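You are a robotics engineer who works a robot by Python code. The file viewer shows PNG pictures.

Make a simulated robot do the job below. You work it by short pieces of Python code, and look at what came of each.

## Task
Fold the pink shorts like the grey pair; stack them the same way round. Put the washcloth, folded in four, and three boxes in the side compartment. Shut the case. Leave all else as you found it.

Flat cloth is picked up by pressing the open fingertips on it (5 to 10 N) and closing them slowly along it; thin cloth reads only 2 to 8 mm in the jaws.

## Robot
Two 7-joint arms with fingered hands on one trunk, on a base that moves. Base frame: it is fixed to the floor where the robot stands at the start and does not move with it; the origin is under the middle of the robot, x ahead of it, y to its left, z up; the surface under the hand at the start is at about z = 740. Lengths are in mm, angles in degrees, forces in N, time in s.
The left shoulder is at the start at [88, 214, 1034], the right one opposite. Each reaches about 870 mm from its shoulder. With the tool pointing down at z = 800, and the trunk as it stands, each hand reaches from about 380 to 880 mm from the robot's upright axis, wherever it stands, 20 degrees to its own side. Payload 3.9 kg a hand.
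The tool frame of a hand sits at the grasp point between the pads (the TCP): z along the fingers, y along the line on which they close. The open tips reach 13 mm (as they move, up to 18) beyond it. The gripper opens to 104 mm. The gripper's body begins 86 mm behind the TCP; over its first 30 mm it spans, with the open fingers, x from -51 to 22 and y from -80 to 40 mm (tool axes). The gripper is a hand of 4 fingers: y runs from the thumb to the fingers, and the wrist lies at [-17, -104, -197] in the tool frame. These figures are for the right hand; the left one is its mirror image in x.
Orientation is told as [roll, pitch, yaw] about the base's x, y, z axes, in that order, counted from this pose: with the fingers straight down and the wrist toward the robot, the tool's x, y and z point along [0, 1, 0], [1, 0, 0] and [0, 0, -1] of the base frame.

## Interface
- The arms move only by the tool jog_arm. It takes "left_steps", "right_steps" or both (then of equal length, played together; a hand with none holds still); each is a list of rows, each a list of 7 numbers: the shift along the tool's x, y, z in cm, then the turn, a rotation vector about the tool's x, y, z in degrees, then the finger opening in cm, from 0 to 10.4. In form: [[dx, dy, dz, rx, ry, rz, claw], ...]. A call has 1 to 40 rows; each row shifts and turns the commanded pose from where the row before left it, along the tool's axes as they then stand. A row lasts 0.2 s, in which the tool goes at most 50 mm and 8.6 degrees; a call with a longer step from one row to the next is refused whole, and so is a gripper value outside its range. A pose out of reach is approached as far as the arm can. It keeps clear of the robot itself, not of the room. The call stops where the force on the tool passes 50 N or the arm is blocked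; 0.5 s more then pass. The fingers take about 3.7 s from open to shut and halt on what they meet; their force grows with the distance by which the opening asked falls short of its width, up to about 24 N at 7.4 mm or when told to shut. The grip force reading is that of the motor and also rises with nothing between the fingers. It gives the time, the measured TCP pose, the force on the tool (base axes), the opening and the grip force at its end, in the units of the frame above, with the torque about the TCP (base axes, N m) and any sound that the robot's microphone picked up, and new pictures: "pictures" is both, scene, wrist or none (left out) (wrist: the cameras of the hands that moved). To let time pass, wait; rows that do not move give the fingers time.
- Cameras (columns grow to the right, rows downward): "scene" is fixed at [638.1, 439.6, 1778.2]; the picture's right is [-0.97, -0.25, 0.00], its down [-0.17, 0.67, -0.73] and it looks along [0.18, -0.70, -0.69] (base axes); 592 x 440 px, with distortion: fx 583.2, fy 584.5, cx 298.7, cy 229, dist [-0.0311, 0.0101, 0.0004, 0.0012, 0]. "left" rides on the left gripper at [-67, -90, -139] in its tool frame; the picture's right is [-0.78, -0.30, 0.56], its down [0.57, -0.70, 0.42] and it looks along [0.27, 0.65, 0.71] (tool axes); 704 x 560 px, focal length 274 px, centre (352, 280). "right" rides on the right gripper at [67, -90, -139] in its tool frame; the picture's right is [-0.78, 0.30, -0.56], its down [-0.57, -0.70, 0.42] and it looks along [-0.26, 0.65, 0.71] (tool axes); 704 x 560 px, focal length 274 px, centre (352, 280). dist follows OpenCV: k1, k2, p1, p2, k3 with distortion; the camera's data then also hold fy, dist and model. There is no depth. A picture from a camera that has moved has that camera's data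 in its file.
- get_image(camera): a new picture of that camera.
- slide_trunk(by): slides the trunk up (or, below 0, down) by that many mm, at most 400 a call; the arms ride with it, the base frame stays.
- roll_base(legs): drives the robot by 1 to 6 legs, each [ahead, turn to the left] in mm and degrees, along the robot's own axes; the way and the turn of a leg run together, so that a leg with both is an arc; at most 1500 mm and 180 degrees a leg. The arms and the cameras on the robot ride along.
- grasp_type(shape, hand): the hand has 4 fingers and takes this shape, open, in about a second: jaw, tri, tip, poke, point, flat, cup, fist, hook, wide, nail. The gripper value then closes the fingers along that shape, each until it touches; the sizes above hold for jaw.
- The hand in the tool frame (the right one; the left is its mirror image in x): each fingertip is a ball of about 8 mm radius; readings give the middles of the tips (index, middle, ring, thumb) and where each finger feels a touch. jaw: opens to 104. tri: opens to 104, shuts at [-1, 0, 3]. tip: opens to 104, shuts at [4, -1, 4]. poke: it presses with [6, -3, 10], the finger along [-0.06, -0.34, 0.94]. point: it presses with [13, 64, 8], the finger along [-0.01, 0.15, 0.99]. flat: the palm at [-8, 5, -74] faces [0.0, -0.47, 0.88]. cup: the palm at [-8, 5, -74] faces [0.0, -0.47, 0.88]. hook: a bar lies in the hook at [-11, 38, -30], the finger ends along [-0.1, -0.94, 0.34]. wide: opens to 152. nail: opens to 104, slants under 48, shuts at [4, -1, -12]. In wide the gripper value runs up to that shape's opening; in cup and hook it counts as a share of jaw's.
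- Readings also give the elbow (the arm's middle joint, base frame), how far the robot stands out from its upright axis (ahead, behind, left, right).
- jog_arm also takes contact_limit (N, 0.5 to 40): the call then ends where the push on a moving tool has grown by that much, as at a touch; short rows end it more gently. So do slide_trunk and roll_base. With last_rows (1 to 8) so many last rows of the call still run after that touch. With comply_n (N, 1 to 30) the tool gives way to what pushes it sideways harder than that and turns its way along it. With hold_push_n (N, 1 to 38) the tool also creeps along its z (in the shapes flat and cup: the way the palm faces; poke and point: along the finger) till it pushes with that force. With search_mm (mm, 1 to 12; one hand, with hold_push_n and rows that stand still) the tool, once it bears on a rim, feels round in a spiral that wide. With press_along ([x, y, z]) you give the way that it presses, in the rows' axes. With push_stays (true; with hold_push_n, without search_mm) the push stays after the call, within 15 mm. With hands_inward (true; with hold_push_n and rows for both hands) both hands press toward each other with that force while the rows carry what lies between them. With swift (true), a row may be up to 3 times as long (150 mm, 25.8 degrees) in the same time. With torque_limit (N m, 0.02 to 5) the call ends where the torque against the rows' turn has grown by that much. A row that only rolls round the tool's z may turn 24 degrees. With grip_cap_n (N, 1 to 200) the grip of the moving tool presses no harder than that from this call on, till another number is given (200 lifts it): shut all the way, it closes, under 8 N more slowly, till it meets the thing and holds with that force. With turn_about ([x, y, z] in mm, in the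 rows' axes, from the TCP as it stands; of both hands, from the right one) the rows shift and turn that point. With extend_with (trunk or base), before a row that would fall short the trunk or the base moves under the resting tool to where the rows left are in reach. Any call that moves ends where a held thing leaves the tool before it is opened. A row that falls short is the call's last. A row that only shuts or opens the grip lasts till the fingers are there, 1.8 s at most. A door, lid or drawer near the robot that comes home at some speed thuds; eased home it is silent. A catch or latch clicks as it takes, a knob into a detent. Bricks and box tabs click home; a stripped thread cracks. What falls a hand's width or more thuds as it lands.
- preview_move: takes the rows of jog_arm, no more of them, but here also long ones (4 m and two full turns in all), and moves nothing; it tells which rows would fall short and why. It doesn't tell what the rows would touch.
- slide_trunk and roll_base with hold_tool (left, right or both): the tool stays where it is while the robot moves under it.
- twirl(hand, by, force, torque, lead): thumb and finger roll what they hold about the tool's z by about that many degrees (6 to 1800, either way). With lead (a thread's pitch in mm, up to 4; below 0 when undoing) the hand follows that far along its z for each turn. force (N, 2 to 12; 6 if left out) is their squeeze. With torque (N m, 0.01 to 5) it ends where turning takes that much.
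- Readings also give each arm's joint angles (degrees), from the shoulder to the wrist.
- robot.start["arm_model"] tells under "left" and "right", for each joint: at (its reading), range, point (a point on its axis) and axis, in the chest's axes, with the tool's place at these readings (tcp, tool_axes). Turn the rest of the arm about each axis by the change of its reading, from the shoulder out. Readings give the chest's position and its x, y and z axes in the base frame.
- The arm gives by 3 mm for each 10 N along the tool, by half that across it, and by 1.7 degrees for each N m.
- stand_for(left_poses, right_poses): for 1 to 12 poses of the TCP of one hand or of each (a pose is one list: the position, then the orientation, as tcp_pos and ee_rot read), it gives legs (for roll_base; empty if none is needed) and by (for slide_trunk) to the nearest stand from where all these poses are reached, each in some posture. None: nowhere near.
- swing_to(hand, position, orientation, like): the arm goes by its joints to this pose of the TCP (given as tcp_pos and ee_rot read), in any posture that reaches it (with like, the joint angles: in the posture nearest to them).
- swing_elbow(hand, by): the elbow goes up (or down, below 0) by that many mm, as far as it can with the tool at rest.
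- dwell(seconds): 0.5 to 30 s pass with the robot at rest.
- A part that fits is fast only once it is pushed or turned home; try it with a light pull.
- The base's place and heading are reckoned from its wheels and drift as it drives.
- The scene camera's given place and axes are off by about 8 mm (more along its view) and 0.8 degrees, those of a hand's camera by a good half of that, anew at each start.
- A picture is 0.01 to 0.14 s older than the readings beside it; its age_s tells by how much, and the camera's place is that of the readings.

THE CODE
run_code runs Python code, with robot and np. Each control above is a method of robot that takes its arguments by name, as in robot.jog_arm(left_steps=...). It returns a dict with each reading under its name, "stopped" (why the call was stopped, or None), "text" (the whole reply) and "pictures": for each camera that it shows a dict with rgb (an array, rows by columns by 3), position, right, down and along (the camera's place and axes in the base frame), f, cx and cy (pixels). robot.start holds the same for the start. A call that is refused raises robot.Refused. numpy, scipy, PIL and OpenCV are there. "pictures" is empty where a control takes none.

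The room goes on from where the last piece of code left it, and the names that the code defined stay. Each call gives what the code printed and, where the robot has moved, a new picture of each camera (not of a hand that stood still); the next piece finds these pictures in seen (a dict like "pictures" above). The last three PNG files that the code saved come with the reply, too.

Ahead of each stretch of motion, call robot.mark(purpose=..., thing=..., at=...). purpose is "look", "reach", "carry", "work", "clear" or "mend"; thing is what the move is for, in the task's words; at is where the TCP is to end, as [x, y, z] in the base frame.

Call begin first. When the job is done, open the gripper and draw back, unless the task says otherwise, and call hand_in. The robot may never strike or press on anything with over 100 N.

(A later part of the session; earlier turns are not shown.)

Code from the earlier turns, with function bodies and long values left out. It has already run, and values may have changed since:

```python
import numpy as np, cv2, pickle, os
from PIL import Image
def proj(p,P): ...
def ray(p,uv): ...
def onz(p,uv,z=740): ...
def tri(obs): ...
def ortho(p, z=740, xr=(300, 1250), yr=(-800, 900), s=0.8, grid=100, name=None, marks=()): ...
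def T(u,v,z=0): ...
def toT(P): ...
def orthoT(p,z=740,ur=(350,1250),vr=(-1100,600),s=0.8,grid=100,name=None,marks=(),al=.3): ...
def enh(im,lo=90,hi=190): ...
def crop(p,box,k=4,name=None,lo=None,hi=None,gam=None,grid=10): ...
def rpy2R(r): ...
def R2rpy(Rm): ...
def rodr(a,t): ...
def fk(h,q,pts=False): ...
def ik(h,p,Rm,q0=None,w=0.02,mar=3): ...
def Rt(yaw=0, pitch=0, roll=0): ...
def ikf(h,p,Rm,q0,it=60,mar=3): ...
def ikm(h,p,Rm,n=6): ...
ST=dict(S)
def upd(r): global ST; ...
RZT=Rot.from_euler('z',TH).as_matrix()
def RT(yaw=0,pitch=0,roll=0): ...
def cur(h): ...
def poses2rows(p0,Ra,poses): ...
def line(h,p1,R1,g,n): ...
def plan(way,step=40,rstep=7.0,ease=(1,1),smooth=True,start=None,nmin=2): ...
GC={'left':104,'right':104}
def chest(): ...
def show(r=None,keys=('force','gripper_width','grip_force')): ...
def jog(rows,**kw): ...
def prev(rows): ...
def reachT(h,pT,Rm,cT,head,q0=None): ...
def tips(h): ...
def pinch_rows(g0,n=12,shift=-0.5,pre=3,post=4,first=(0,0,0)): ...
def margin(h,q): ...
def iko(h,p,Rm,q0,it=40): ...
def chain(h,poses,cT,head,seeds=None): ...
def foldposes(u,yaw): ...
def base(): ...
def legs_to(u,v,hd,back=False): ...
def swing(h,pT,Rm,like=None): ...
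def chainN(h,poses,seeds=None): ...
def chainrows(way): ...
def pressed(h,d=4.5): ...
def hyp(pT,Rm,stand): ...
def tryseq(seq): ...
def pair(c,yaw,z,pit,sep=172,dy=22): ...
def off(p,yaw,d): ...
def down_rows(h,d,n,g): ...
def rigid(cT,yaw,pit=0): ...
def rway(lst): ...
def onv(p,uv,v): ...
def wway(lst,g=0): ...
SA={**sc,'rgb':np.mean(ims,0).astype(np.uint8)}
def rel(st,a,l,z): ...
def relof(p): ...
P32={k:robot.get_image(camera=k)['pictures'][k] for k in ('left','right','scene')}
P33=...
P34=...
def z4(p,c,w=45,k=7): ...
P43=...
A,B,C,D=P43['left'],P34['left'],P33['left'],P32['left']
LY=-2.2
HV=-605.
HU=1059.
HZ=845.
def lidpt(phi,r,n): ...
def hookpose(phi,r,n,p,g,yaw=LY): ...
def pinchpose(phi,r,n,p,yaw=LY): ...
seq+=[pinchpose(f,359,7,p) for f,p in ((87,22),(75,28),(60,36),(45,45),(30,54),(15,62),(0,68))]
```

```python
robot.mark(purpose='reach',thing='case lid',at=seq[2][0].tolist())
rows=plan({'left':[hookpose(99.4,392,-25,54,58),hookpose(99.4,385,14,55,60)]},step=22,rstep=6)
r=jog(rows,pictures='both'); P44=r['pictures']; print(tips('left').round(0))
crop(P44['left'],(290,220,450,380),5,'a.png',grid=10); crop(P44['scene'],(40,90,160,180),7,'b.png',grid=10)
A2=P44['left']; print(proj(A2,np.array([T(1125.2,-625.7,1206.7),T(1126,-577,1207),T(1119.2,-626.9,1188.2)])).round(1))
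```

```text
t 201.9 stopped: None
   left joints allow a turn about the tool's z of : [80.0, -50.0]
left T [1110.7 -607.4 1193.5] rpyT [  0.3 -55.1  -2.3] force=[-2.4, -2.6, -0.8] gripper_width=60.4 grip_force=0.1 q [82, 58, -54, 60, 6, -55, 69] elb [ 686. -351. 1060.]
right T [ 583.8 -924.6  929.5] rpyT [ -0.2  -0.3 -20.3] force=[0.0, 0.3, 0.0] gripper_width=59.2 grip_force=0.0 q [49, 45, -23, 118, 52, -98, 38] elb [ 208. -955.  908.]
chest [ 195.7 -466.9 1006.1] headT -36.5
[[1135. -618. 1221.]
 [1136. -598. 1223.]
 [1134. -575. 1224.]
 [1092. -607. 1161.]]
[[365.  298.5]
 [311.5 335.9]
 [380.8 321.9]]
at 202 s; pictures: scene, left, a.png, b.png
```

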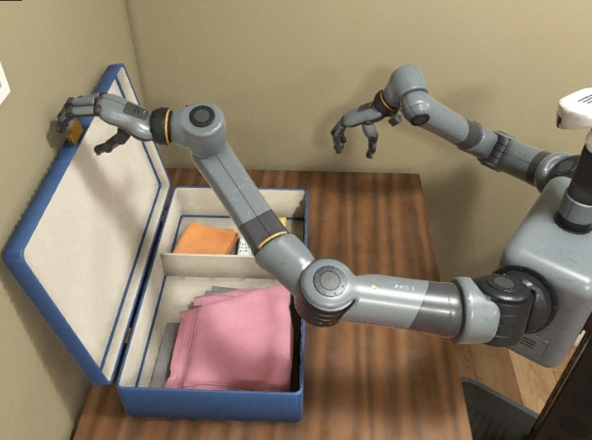

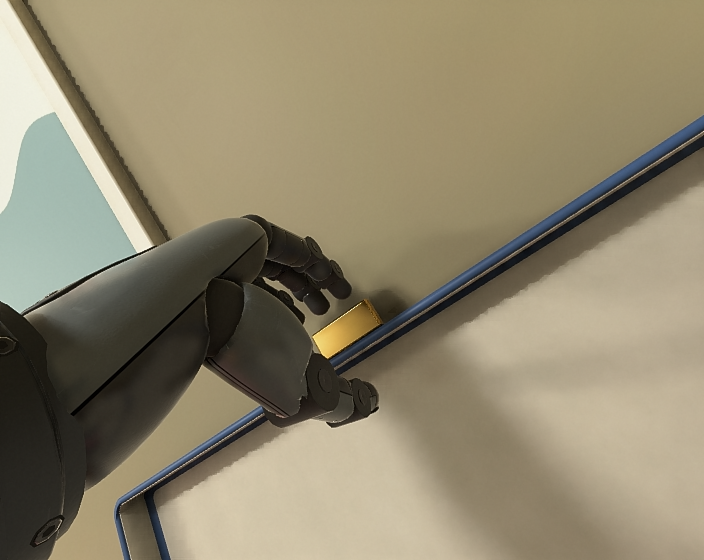

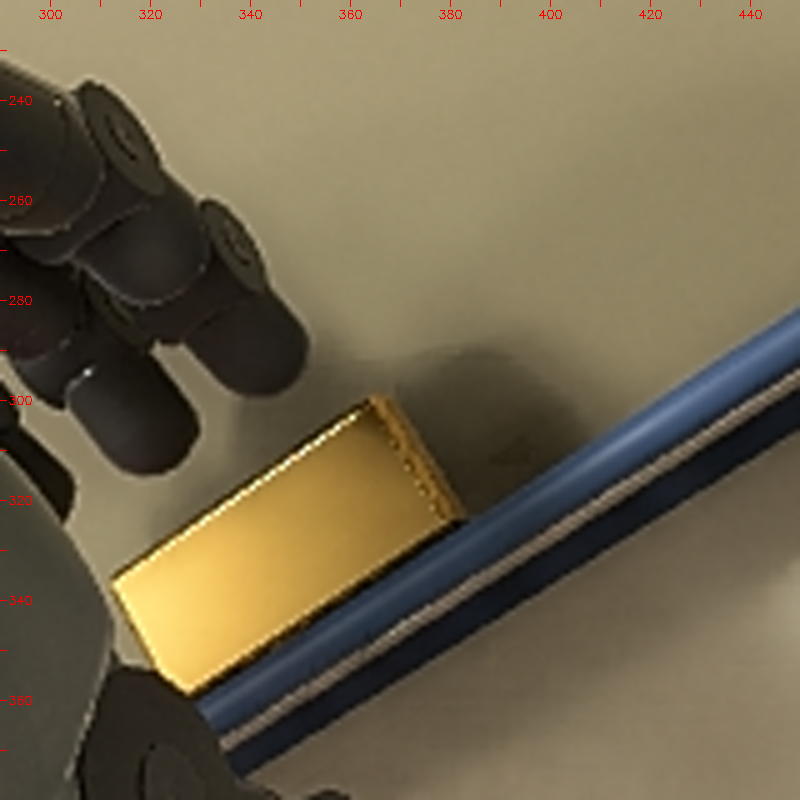

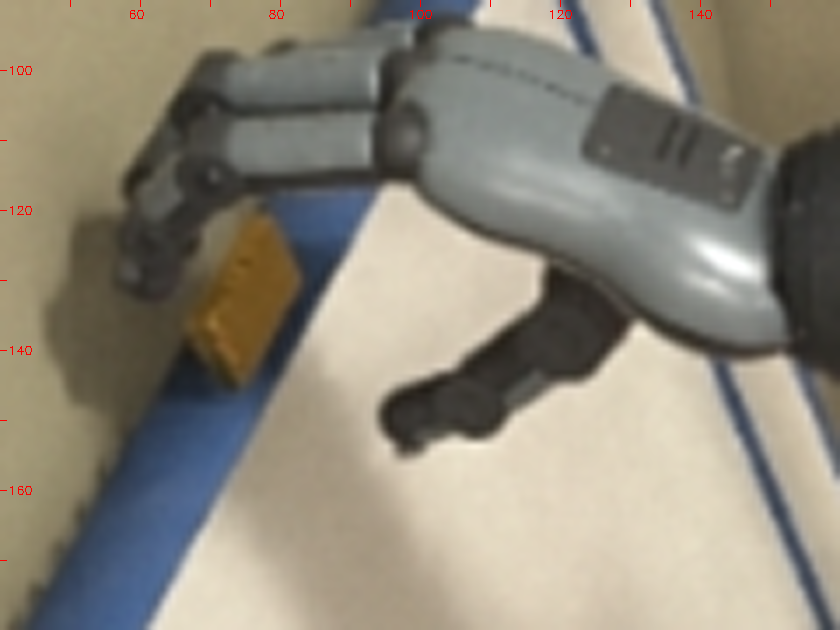

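```python
rows=plan({'left':[hookpose(99.4,374,18,55,60),hookpose(99.4,360,18,55,60)]},step=7)
r=jog(rows,contact_limit=6,pictures='both'); P45=r['pictures']; print(tips('left').round(0))
crop(P45['left'],(290,220,450,380),5,'a.png',grid=10); crop(P45['scene'],(40,90,160,180),7,'b.png',grid=10);
```

```text
t 203.7 stopped: stopped in row 6 (left hand): the force on the tool changed by as much as was asked; the commanded pose now lies on the row's line, as far along as the tool got
   left_touch : [[-10.7, 34.0, -0.2], [11.6, 33.7, -1.6], None, None]
   left joints allow a turn about the tool's z of : [80.0, -50.0]
   stopped in row 6 (left hand) : the force on the tool changed by as much as was asked; the commanded pose now lies on the row's line, as far along as the tool got
left T [1113.  -606.5 1176.8] rpyT [ -0.2 -55.2  -2.1] force=[1.2, -2.9, 2.6] gripper_width=60.9 grip_force=0.1 q [80, 58, -54, 62, 5, -55, 71] elb [ 687. -345. 1050.]
right T [ 584.  -924.7  929.3] rpyT [ -0.2  -0.2 -20.3] force=[-0.3, 0.3, 0.0] gripper_width=59.2 grip_force=0.0 q [49, 45, -23, 118, 52, -98, 38] elb [ 208. -955.  908.]
chest [ 195.9 -466.9 1006.1] headT -36.5
[[1138. -618. 1207.]
 [1139. -597. 1206.]
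 [1136. -574. 1207.]
 [1094. -606. 1144.]]
at 204 s; pictures: scene, left, a.png, b.png
```

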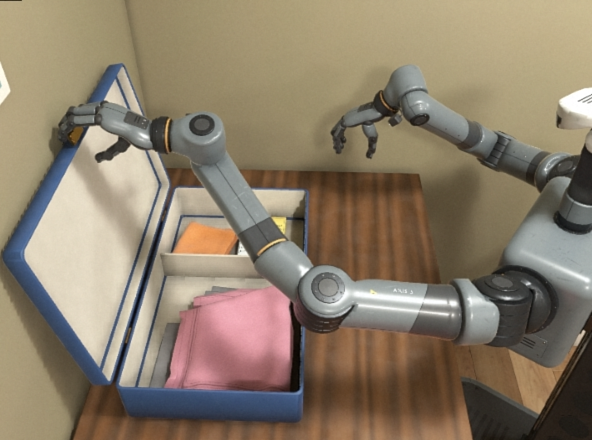

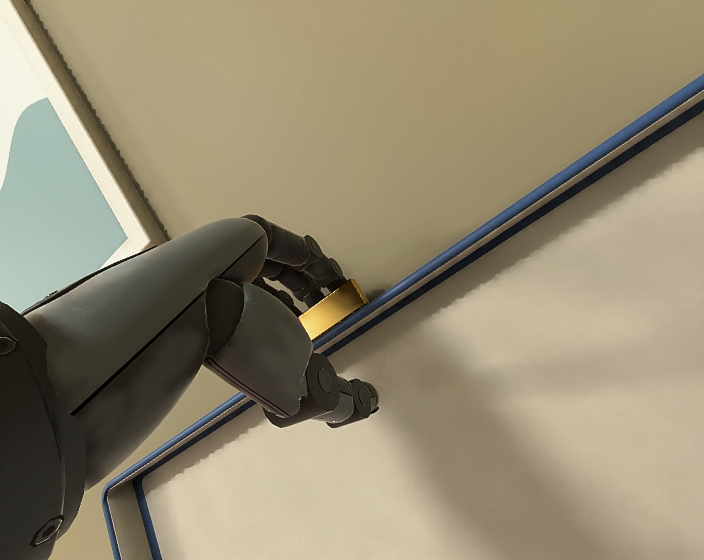

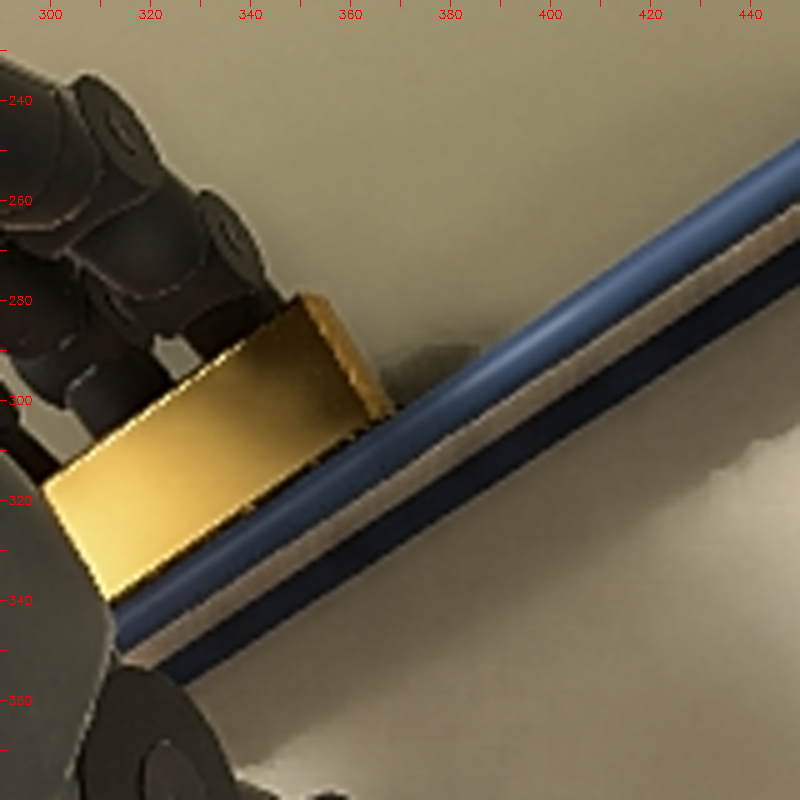

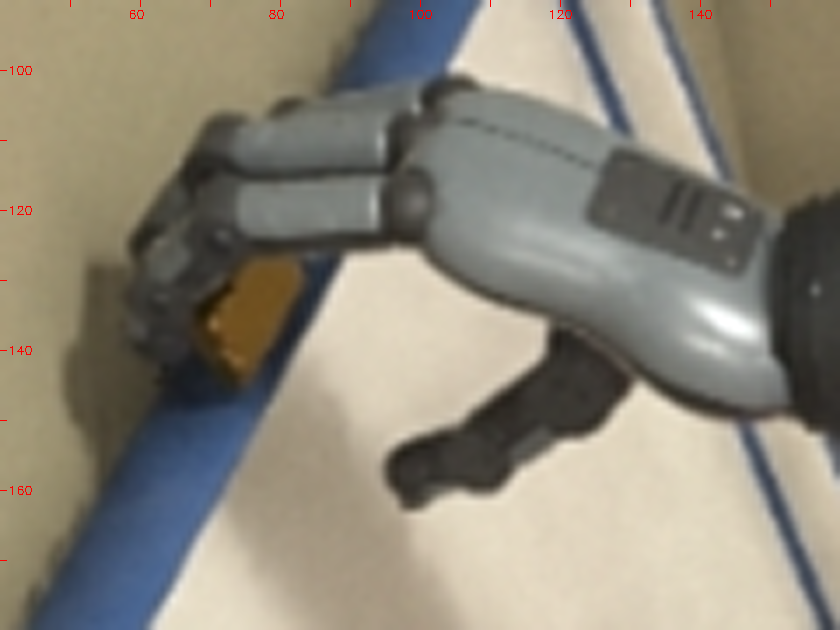

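```python
from PIL import Image
for c in ('scene','left','right'):
    r=robot.get_image(camera=c)
    p=r['pictures'][c]
    Image.fromarray(p['rgb']).save(f'now_{c}.png')
print(r['text'])
```

```text
taken
at 204 s; pictures: now_scene.png, now_left.png, now_right.png
```

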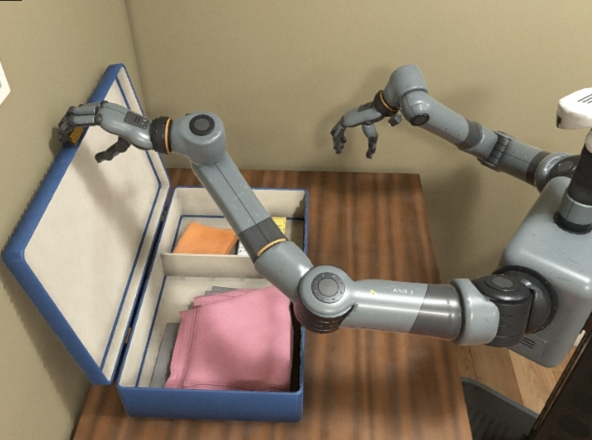

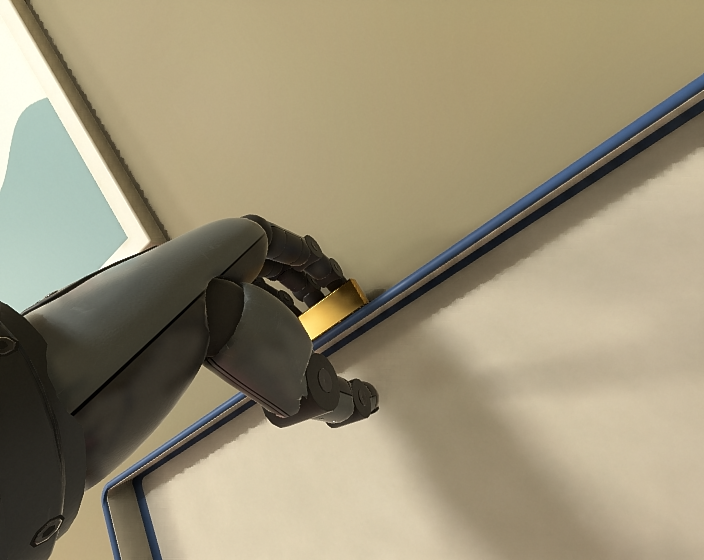

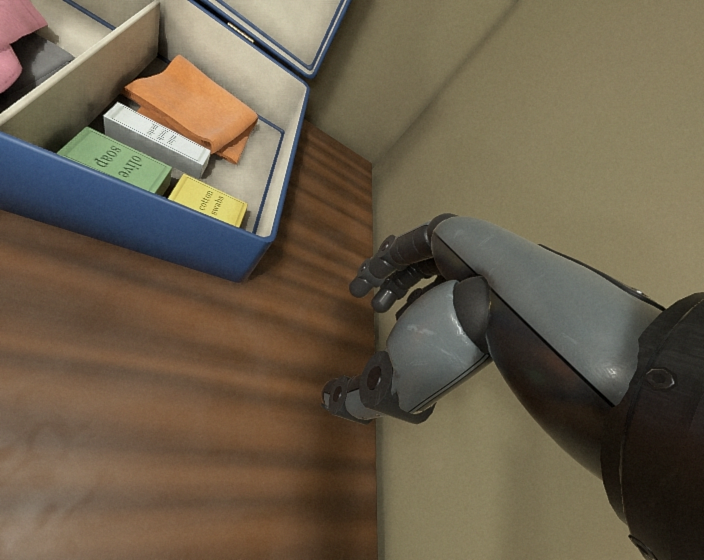

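```python
P={c:robot.get_image(camera=c)['pictures'][c] for c in ('scene','left','right')}
crop(P['left'],(230,220,420,440),4,'l.png')
crop(P['scene'],(30,70,170,190),6,'s.png')
print(HU,HV,HZ,LY, tips('left'))
print({k:ST[k] for k in ST if 'left' in k})
```

```text
1059.0 -605.0 845.0 -2.2 [[1137.61471709 -617.93430084 1207.26580933]
 [1138.57124131 -596.55826712 1205.80627385]
 [1136.13138268 -574.14102654 1207.46290137]
 [1093.9131603  -606.1239968  1144.27032812]]
{'left_tcp_pos': [1220.9, -340.6, 1176.8], 'left_ee_rot': [-0.2, -55.2, 10.9], 'left_force': [1.2, -2.9, 2.6], 'left_ft_torque': [0.04, -0.16, 0.35], 'left_gripper_width': 60.9, 'left_grip_force': 0.1, 'left_shape': 'jaw', 'left_fingertips': [[-10.5, 39.3, 3.2], [10.9, 38.2, 4.1], [33.2, 37.7, 0.4], [-0.3, -37.6, 2.9]], 'left_joint angles': [79.8, 58.4, -53.7, 61.9, 4.6, -54.9, 71.4], 'left_elbow': [746.8, -181.9, 1049.8], 'trunk travel left (down, up)': [-459.0, 481.0], "left joints allow a turn about the tool's z of": [80.0, -50.0], 'left_mean force': [-1.79, -2.13, -0.62], 'left_touch': [[-10.7, 34.0, -0.2], [11.6, 33.7, -1.6], None, None], 'stopped in row 6 (left hand)': "the force on the tool changed by as much as was asked; the commanded pose now lies on the row's line, as far along as the tool got"}
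at 204 s; pictures: l.png, s.png
```

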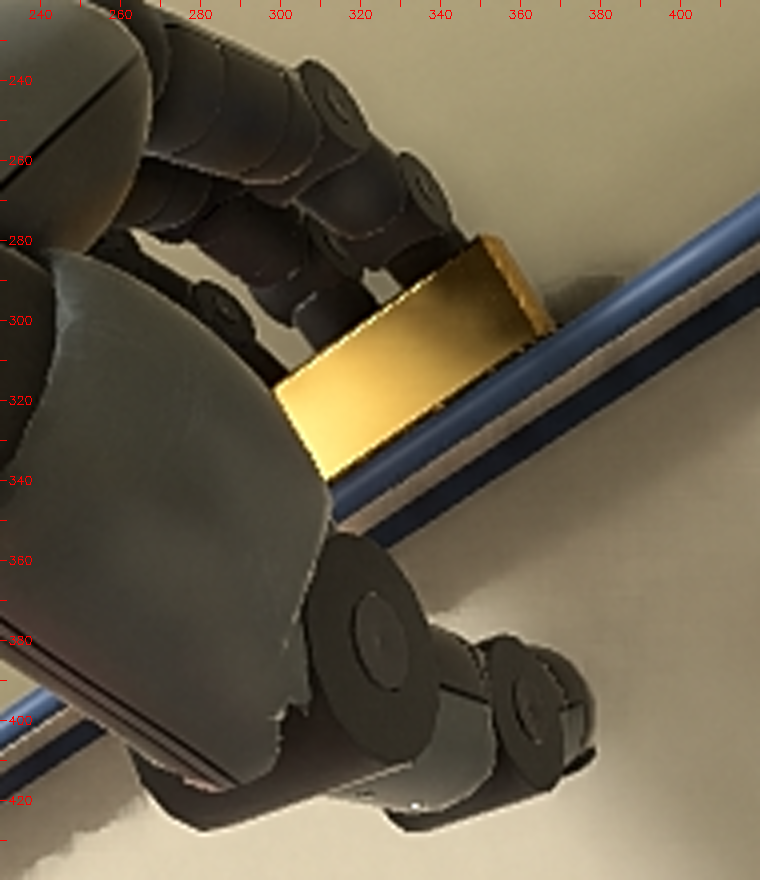

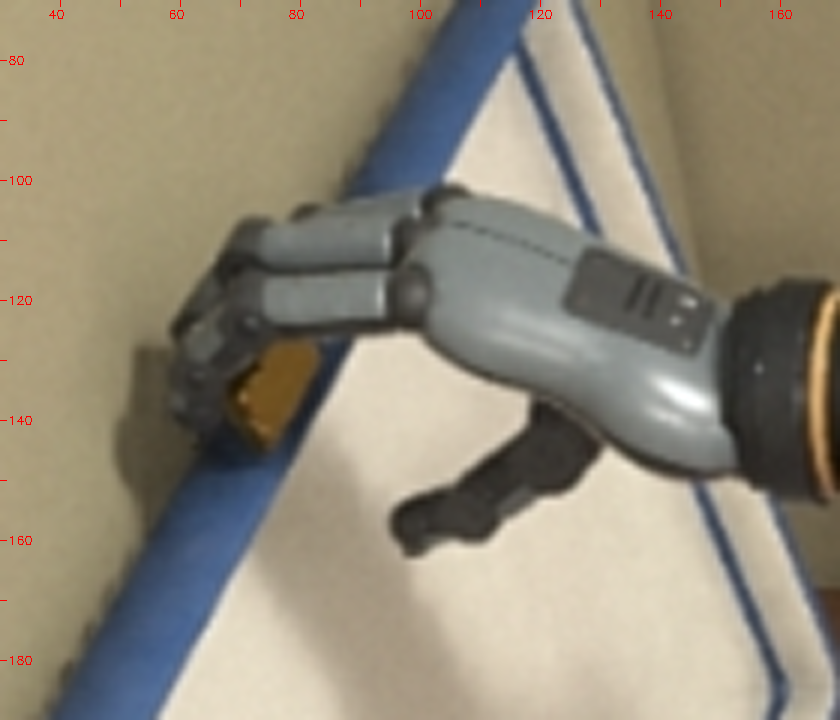

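```python
way=[hookpose(99.2,361,19.5,55,60),hookpose(97,360,18,51,56),hookpose(93,360,18,42,48)]
for w in way: print(np.round(toT(w[0]),1))
rows=plan({'left':way},step=12,rstep=4,ease=(1,1))
r=prev(rows)
if 'every row' in r['text']:
    robot.mark(purpose='work',thing='case lid',at=[float(x) for x in way[-1][0]])
    r=jog(rows,contact_limit=22)
    print(tips('left'))
```

```text
[1111.1 -607.  1169.8]
[1095.3 -606.4 1175.1]
[1069.7 -605.4 1185.5]
7 rows; every row is in reach
left fingertips at the last pose, as now bent (base frame): [[1211.0, -353.0, 1208.0], [1207.0, -333.0, 1207.0], [1200.0, -312.0, 1210.0], [1152.0, -354.0, 1157.0]]
t 206.4 stopped: None
   left_touch : [[-11.5, 33.1, -7.5], None, None, None]
   left joints allow a turn about the tool's z of : [80.0, -50.0]
left T [1070.4 -605.2 1184.6] rpyT [ -0.3 -41.4  -1.9] force=[0.7, -1.0, 0.9] gripper_width=47.8 grip_force=0.1 q [84, 59, -49, 67, 21, -70, 58] elb [ 684. -349. 1071.]
right T [ 584.1 -924.6  929.4] rpyT [ -0.2  -0.2 -20.3] force=[-0.2, 0.1, 0.0] gripper_width=59.2 grip_force=0.1 q [49, 45, -23, 118, 52, -98, 38] elb [ 208. -955.  908.]
chest [ 195.9 -466.9 1006.1] headT -36.5
[[1098.20963275 -615.54465833 1204.54454308]
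 [1097.28753431 -595.50805671 1201.80696569]
 [1094.07459897 -573.86060316 1205.65856293]
 [1048.10050555 -604.57266417 1161.20586849]]
at 206 s; pictures: scene, left
```

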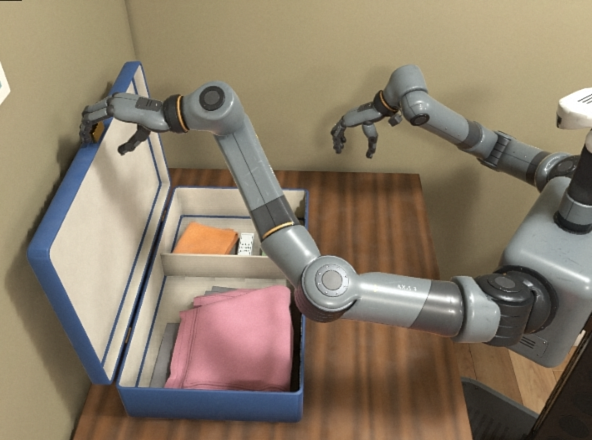

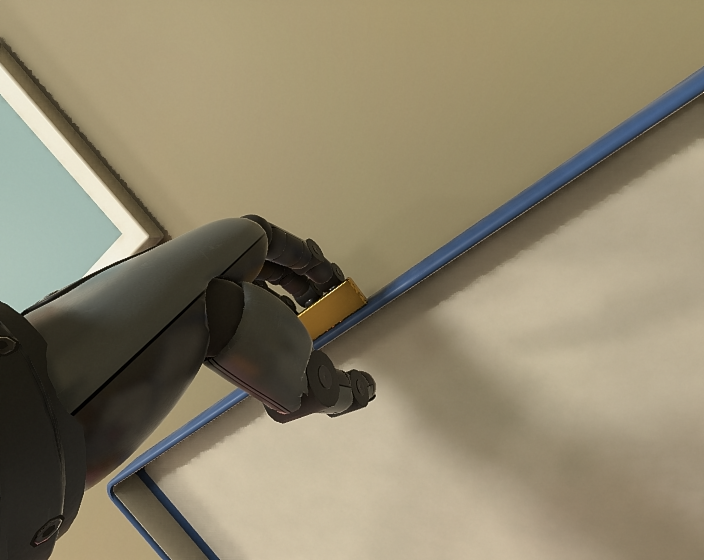

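```python
p=seen['left']
im=p['rgb'].copy()
def lp(phi,r,n,dv):
    return lidpt(phi,r,n)+RZT@np.array([-np.sin(np.radians(LY))*dv,np.cos(np.radians(LY))*dv,0])
box=(250,240,410,420);k=5
im=crop(p,box,k)
for phi,col in ((93,(0,255,0)),):
    pts=[lp(phi,348,4,-25),lp(phi,368,4,-25),lp(phi,368,4,25),lp(phi,348,4,25)]
    uv=[np.array(proj(p,q)).ravel()[:2] for q in pts]
    print(np.round(uv,1))
    cv2.polylines(im,[np.array([(u-np.array(box[:2]))*k for u in uv]).astype(np.int32)],True,col,1)
Image.fromarray(im).save('l.png')
for pt in (22,16,10):
    way=[hookpose(87,361,18,pt,30),pinchpose(87,359,7,pt),pinchpose(75,359,7,pt+6)]
    r=prev(plan({'left':way},step=20,rstep=5))
for j in robot.start['arm_model']['left']['joints'] if 'joints' in robot.start['arm_model']['left'] else []: print(j['range'])
```

```text
[[375.2 297.5]
 [356.7 272.9]
 [300.2 314.5]
 [317.8 337.2]]
14 rows; every row is in reach
left fingertips at the last pose, as now bent (base frame): [[1113.0, -372.0, 1207.0], [1107.0, -352.0, 1206.0], [1101.0, -332.0, 1209.0], [1053.0, -373.0, 1177.0]]
15 rows; every row is in reach
left fingertips at the last pose, as now bent (base frame): [[1114.0, -372.0, 1204.0], [1108.0, -352.0, 1203.0], [1102.0, -331.0, 1207.0], [1052.0, -373.0, 1180.0]]
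16 rows; left hand would fall short: row 10 (row 10: the arm is stretched; short by 4.0 mm and 0.0 degrees; another posture of the arm reaches the last pose; with extend_with the robot looks for a place from which the rows are in reach)
left fingertips at the last pose, as now bent (base frame): [[1115.0, -372.0, 1201.0], [1109.0, -351.0, 1200.0], [1103.0, -331.0, 1204.0], [1050.0, -373.0, 1183.0]]
at 206 s; pictures: scene, l.png
```

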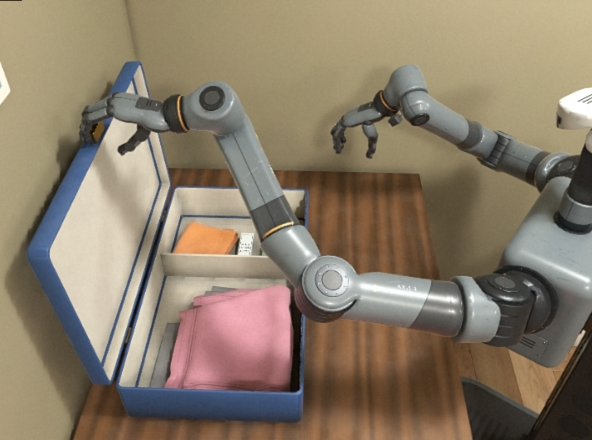

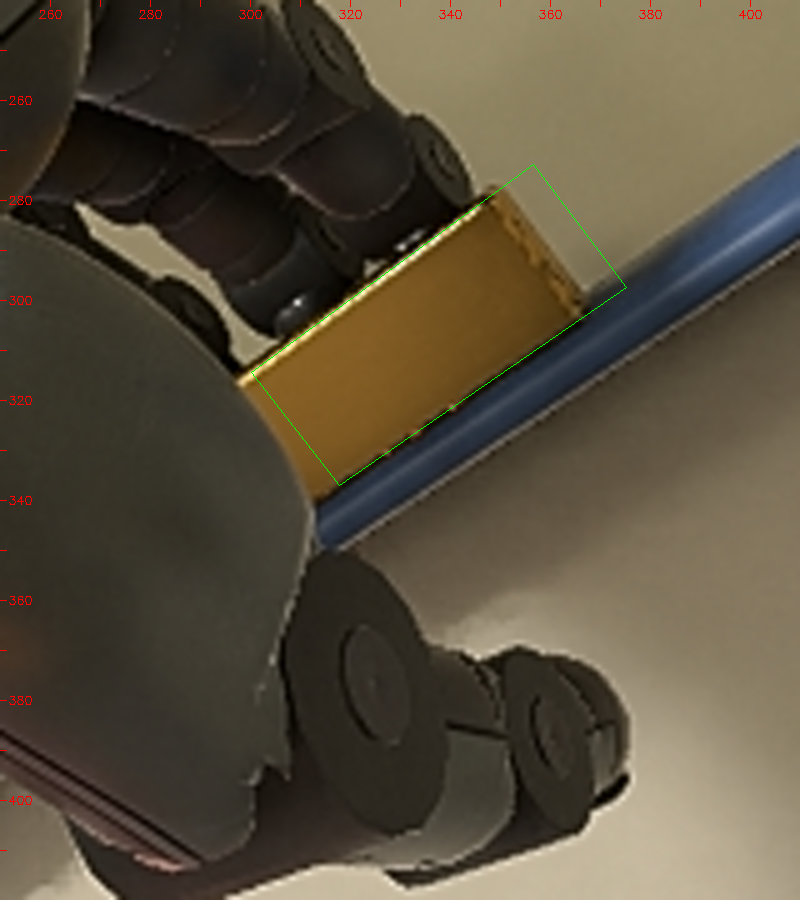

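```python
seq=[(92.5,360,18,40,45),(91.5,360.3,18,35,40),(90.3,360.6,18,29,35),(89,361,18,24,30),(88,361,18,20.5,25),(87.2,361,18,19,20),(86.6,361.3,18,18.5,15),(86.2,361.6,18,18.5,10),(86,362,18,18.5,5)]
way=[hookpose(*s) for s in seq]
def tolid(P,phi):
    q=toT(P); f=np.radians(phi); d=q[:2]-np.array([HU,HV]); a=d@np.array([np.cos(np.radians(LY)),np.sin(np.radians(LY))]); z=q[2]-HZ
    return np.array([-a*np.cos(f)+z*np.sin(f), a*np.sin(f)+z*np.cos(f)])
for s,w in zip(seq,way):
    th=w[0]+w[1]@np.array([0,-(w[2]/2+7.5),3]); rn=tolid(th,s[0]); print(s,np.round(rn,1),'rim gap',round(np.hypot(max(rn[0]-347,0),min(rn[1],0))-8,1), np.round(tolid(w[0],s[0]),1))
way.append((way[-1][0],way[-1][1],0)); way.append((way[-1][0],way[-1][1],0))
rows=chainrows({'left':way})
r=prev(rows)
if 'every row' in r['text']:
    robot.mark(purpose='work',thing='case lid',at=[float(x) for x in way[-1][0]])
    r=jog(rows,grip_cap_n=14)
    print(tips('left'))
    crop(r['pictures']['left'] if r['pictures'] else robot.get_image(camera='left')['pictures']['left'],(250,240,410,420),5,'l.png')
```

```text
(92.5, 360, 18, 40, 45) [320.2 -26.9] rim gap 18.9 [342.7  -6.8]
(91.5, 360.3, 18, 35, 40) [328.4 -26.8] rim gap 18.8 [347.2  -6.5]
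(90.3, 360.6, 18, 29, 35) [337.  -26.1] rim gap 18.1 [351.9  -5.8]
(89, 361, 18, 24, 30) [344.3 -23.8] rim gap 15.8 [355.9  -4.3]
(88, 361, 18, 20.5, 25) [349.3 -20.3] rim gap 12.4 [358.4  -2.2]
(87.2, 361, 18, 19, 20) [352.2 -15.9] rim gap 8.7 [3.6e+02 1.0e-01]
(86.6, 361.3, 18, 18.5, 15) [354.5 -11.2] rim gap 5.5 [361.3   2.5]
(86.2, 361.6, 18, 18.5, 10) [356.2  -6.4] rim gap 3.2 [362.3   4.9]
(86, 362, 18, 18.5, 5) [358.   -1.6] rim gap 3.1 [363.4   7.3]
11 rows; every row is in reach
left fingertips at the last pose, as now bent (base frame): [[1184.0, -359.0, 1215.0], [1178.0, -338.0, 1215.0], [1172.0, -318.0, 1218.0], [1120.0, -360.0, 1195.0]]
t 209.9 stopped: None
   left_mean force : [1.36, -1.44, 1.17]
   left_touch : [[-7.9, 10.2, 1.5], [11.1, 9.4, 1.8], [25.6, 10.8, -1.2], [-0.9, 2.9, 0.9]]
   right_mean force : [-0.29, 0.22, -0.18]
   left joints allow a turn about the tool's z of : [30.0, -10.0]
left T [1040.8 -605.  1208.4] rpyT [  0.4 -19.   -2.7] force=[1.4, -1.6, 2.2] gripper_width=16.0 grip_force=13.7 q [103, 46, -50, 38, 39, -82, 38] elb [ 653. -425. 1142.]
right T [ 583.7 -924.9  929.3] rpyT [ -0.2  -0.3 -20.4] force=[-0.2, 0.3, -0.2] gripper_width=59.2 grip_force=0.2 q [49, 45, -23, 118, 52, -98, 38] elb [ 208. -955.  908.]
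chest [ 195.6 -467.2 1006.1] headT -36.5
[[1056.23185886 -612.94012023 1209.77333999]
 [1057.51560592 -594.88098619 1210.05560056]
 [1057.0848353  -574.25924719 1212.89783867]
 [1036.84156851 -605.95191527 1208.00652599]]
at 210 s; pictures: scene, left, l.png
```

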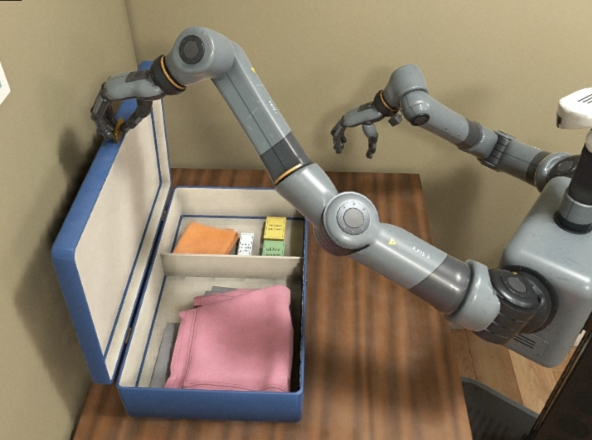

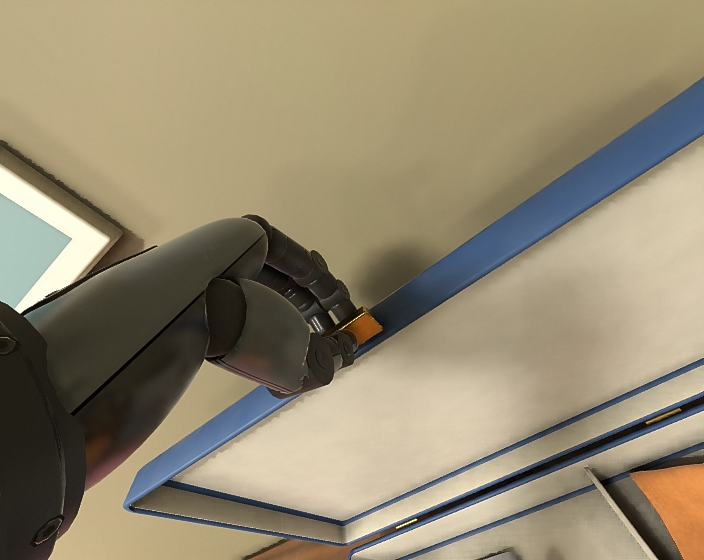

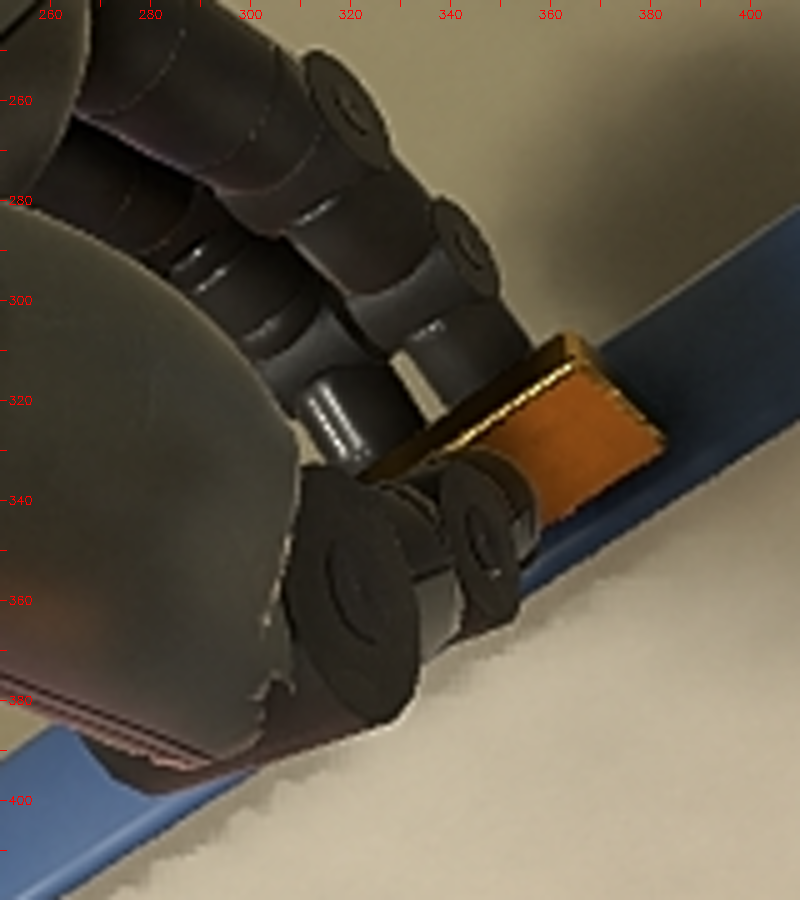

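```python
ft=np.array(ST['left_fingertips']); print(ft)
PC=np.array([0,(ft[:2,1].mean()+ft[3,1])/2,(ft[:2,2].mean()+ft[3,2])/2]); print('PC',PC)
p0,R0=cur('left'); c0=p0+R0@PC
phi0=min(np.arange(80,92,.1),key=lambda f:abs(tolid(c0,f)[1]-7)); print(phi0,tolid(c0,phi0))
def pp(phi,r,pitch):
    Rm=RT(LY,pitch); return (lidpt(phi,r,7)-Rm@PC,Rm,0)
seq=[(84.5,362.5,19.5),(81,360.5,21.5),(76.5,359,24.5),(71.5,358.3,28.5),(66.5,358.3,32.5),(62.5,358.5,35.5),(60,358.7,37)]
way=[pp(*s) for s in seq]
rows=chainrows({'left':way}); print(np.round(rows['left_steps'],1))
r=prev(rows)
if 'every row' in r['text']:
    robot.mark(purpose='work',thing='case lid',at=[float(x) for x in way[-1][0]])
    r=jog(rows,grip_cap_n=4)
    print(tips('left'))
    p0,R0=cur('left'); print([np.round(tolid(p0+R0@np.array(t),60),1) for t in ST['left_fingertips']])
    p=robot.get_image(camera='left')['pictures']['left']
    box=(270,270,430,410);k=5
    im=crop(p,box,k)
    pts=[lp(60,348,4,-22),lp(60,368,4,-22),lp(60,368,4,28),lp(60,348,4,28)]
    uv=[np.array(proj(p,q)).ravel()[:2] for q in pts]
    cv2.polylines(im,[np.array([(u-np.array(box[:2]))*k for u in uv]).astype(np.int32)],True,(0,255,0),1)
    Image.fromarray(im).save('l.png')
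```

```text
[[-7.2 15.4  3.8]
 [10.9 15.9  3.8]
 [31.5 15.5  0.8]
 [-1.1 -3.8 -0.9]]
PC [0.    5.925 1.45 ]
86.9999999999996 [364.09450885   6.92626703]
[[ 0.2 -1.4 -0.6 -0.4 -0.1 -0.6  0. ]
 [ 0.4 -1.9 -1.  -2.  -0.3 -0.1  0. ]
 [ 0.5 -2.5 -1.2 -3.  -0.5 -0.2  0. ]
 [ 0.6 -2.7 -1.4 -3.9 -0.7 -0.3  0. ]
 [ 0.6 -2.7 -1.4 -3.9 -0.7 -0.3  0. ]
 [ 0.4 -2.2 -1.1 -3.  -0.5 -0.2  0. ]
 [ 0.3 -1.4 -0.7 -1.5 -0.3 -0.1  0. ]]
7 rows; every row is in reach
left fingertips at the last pose, as now bent (base frame): [[997.0, -362.0, 1218.0], [994.0, -343.0, 1216.0], [988.0, -324.0, 1216.0], [978.0, -359.0, 1209.0]]
t 211.3 stopped: stopped in row 5 (left hand): the held thing left the tool; the commanded pose is now the measured one
   left joints allow a turn about the tool's z of : [120.0, -30.0]
   stopped in row 5 (left hand) : the held thing left the tool; the commanded pose is now the measured one
left T [ 920.3 -576.9 1215.5] rpyT [ -2.7 -31.6  -0.6] force=[-1.2, -1.3, -0.6] gripper_width=6.0 grip_force=0.0 q [83, 67, -38, 96, 34, -99, 59] elb [ 679. -303. 1082.]
right T [ 583.5 -923.9  930. ] rpyT [ -0.2  -0.3 -20.3] force=[-0.2, 0.2, 0.4] gripper_width=59.2 grip_force=0.0 q [49, 45, -23, 118, 52, -98, 38] elb [ 208. -955.  908.]
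chest [ 195.  -466.1 1005.9] headT -36.4
[[ 932.49619678 -582.1289481  1223.78122322]
 [ 927.82357658 -563.9096297  1218.36706976]
 [ 922.92699544 -545.4035183  1217.69080521]
 [ 916.39179469 -577.83809011 1208.27487706]]
[array([391.7,  79.2]), array([389.7,  71.8]), array([391.9,  66.6]), array([386.4,  57.3])]
at 211 s; pictures: scene, left, l.png
```

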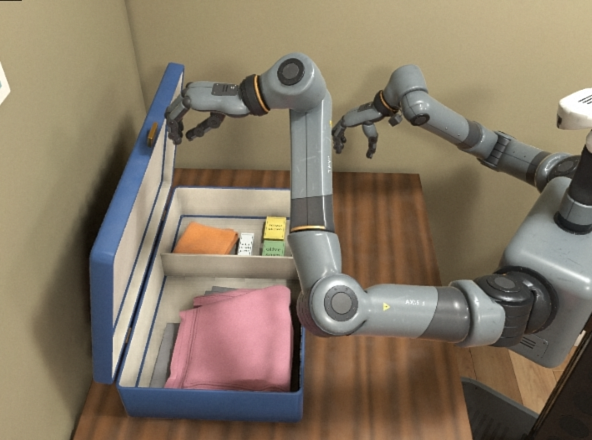

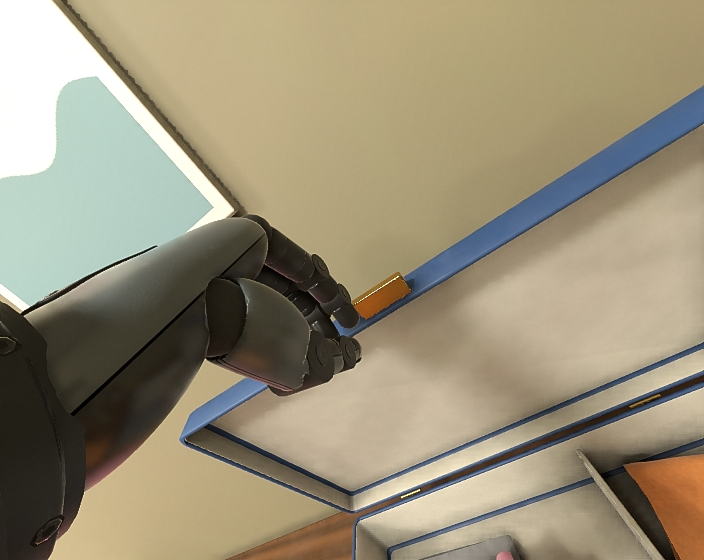

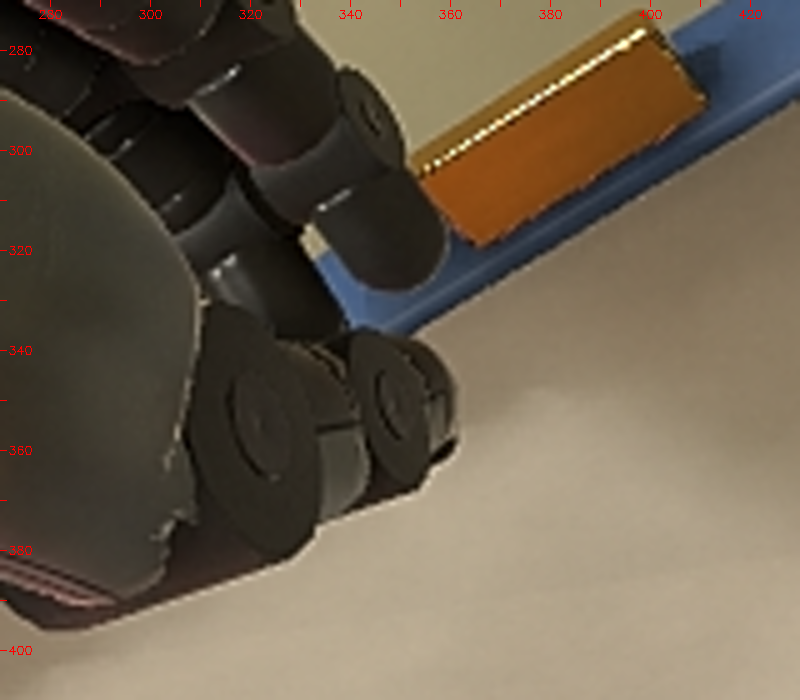

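```python
R0=np.array([[0,1,0],[1,0,0],[0,0,-1]],float)
show(); print(tips('left'), GC)
PP={c:robot.get_image(camera=c)['pictures'][c] for c in ('scene','left','right')}
# check that the frame is right again: camera place from the tool pose
pc,Rc=cur('left'); print(pc+Rc@np.array([-67,-90,-139]),PP['left']['position'])
p=PP['left']
obs={'outer R':(399,276),'inner R':(411,290.5),'inner L':(365.5,319)}
from scipy.optimize import least_squares
def res(x):
    f,dv,dr=x
    return np.r_[proj(p,lp(f,368+dr,4,-25+dv))-obs['outer R'],proj(p,lp(f,348+dr,4,-25+dv))-obs['inner R'],proj(p,lp(f,348+dr,4,25+dv))-obs['inner L']]
sol=least_squares(res,[78,3,0]); print(sol.x,np.round(sol.fun,1))
PHI=sol.x[0]
im=p['rgb'].copy(); ims=PP['scene']['rgb'].copy()
for pic,I in ((p,im),(PP['scene'],ims)):
    for pts in ([lp(PHI,348,4,-22),lp(PHI,368,4,-22),lp(PHI,368,4,28),lp(PHI,348,4,28)],[lp(PHI,346,0,-280),lp(PHI,346,0,280)],[lp(PHI,0,0,-280),lp(PHI,0,0,280)]):
        uv=np.array([proj(pic,q) for q in pts]); cv2.polylines(I,[np.round(uv).astype(np.int32)],True,(0,255,0),1)
Image.fromarray(cv2.resize(im,None,fx=1.6,fy=1.6)).save('l.png'); Image.fromarray(cv2.resize(ims,None,fx=2,fy=2)).save('s.png')
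print([np.round(tolid(pc+Rc@np.array(t),PHI),1) for t in ST['left_fingertips']])
```

```text
left T [ 920.3 -576.9 1215.5] rpyT [ -2.7 -31.6  -0.6] force=[-1.2, -1.3, -0.6] gripper_width=6.0 grip_force=0.0 q [83, 67, -38, 96, 34, -99, 59] elb [ 679. -303. 1082.]
right T [ 583.5 -923.9  930. ] rpyT [ -0.2  -0.3 -20.3] force=[-0.2, 0.2, 0.4] gripper_width=59.2 grip_force=0.0 q [49, 45, -23, 118, 52, -98, 38] elb [ 208. -955.  908.]
chest [ 195.  -466.1 1005.9] headT -36.4
[[ 933.20353126 -584.92639501 1219.21762925]
 [ 930.69415949 -565.72508964 1216.37106547]
 [ 929.48190284 -546.68630261 1218.09298943]
 [ 914.26632474 -576.42367001 1209.87440299]] {'left': 0.0, 'right': 60.0}
[ 891.92681423 -446.50777723 1289.28804736] [ 892.8 -446.7 1289.4]
[78.89099307  9.16689455 -5.34354175] [ 0.2 -0.2 -0.2  0.3 -0.  -0. ]
[array([391.6, -52. ]), array([389.4, -55.7]), array([391.5, -57.3]), array([386.1, -72.7])]
at 211 s; pictures: l.png, s.png
```

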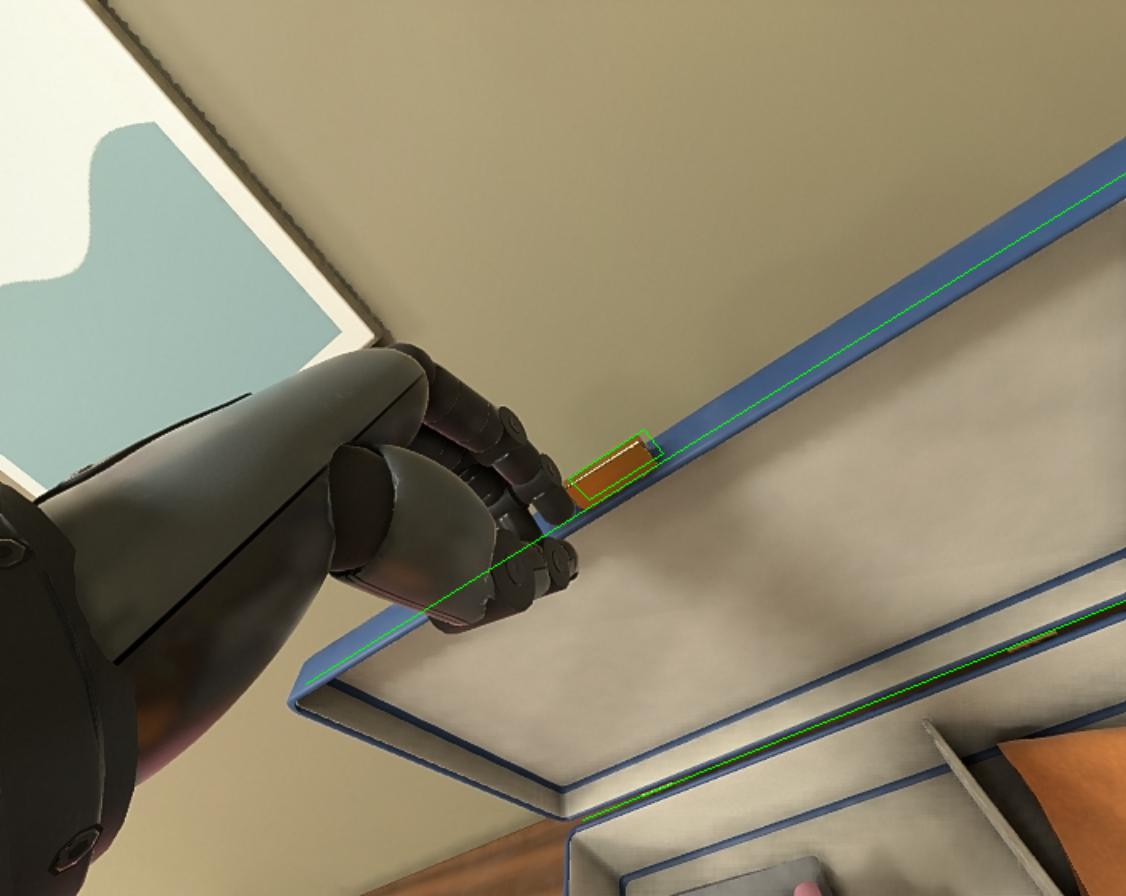

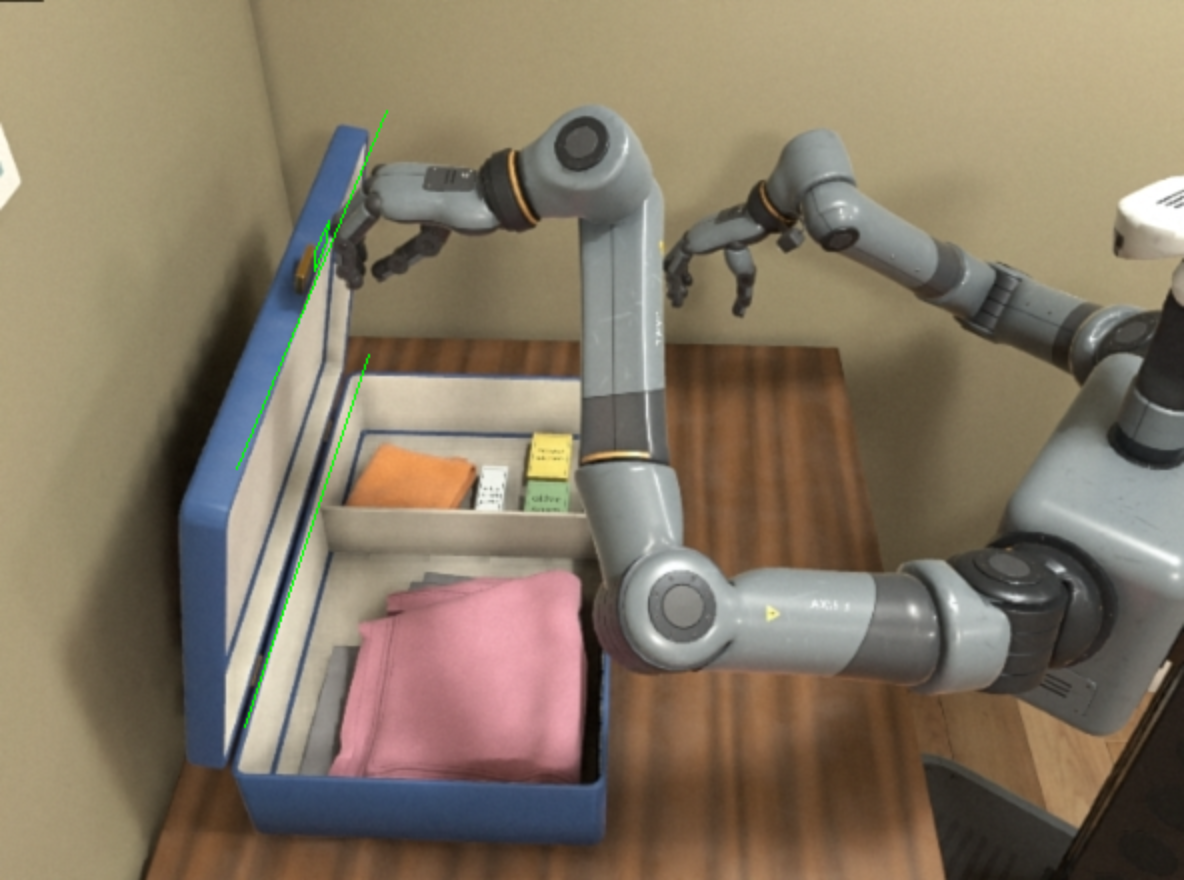

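```python
def res2(x): return res([x[0],x[1],0])
sol=least_squares(res2,[80,3]); print(sol.x,np.round(sol.fun,1))
PHI=sol.x[0]
im=p['rgb'].copy()
for pts in ([lp(PHI,348,4,-22),lp(PHI,368,4,-22),lp(PHI,368,4,28),lp(PHI,348,4,28)],[lp(PHI,346,0,-280),lp(PHI,346,0,300)],[lp(PHI,0,0,-280),lp(PHI,0,0,300)],[lp(PHI,346,32,-280),lp(PHI,346,32,300)]):
    uv=np.array([proj(p,q) for q in pts]); cv2.polylines(im,[np.round(uv).astype(np.int32)],True,(0,255,0),1)
Image.fromarray(cv2.resize(im,None,fx=1.6,fy=1.6)).save('l.png')
print([np.round(tolid(pc+Rc@np.array(t),PHI),1) for t in ST['left_fingertips']])
```

```text
[77.69234376  7.67790897] [ 0.5 -0.9  0.3 -0.  -1.1  0.7]
[array([392.6, -43.8]), array([390.5, -47.6]), array([392.6, -49.1]), array([387.6, -64.6])]
at 211 s; pictures: l.png
```

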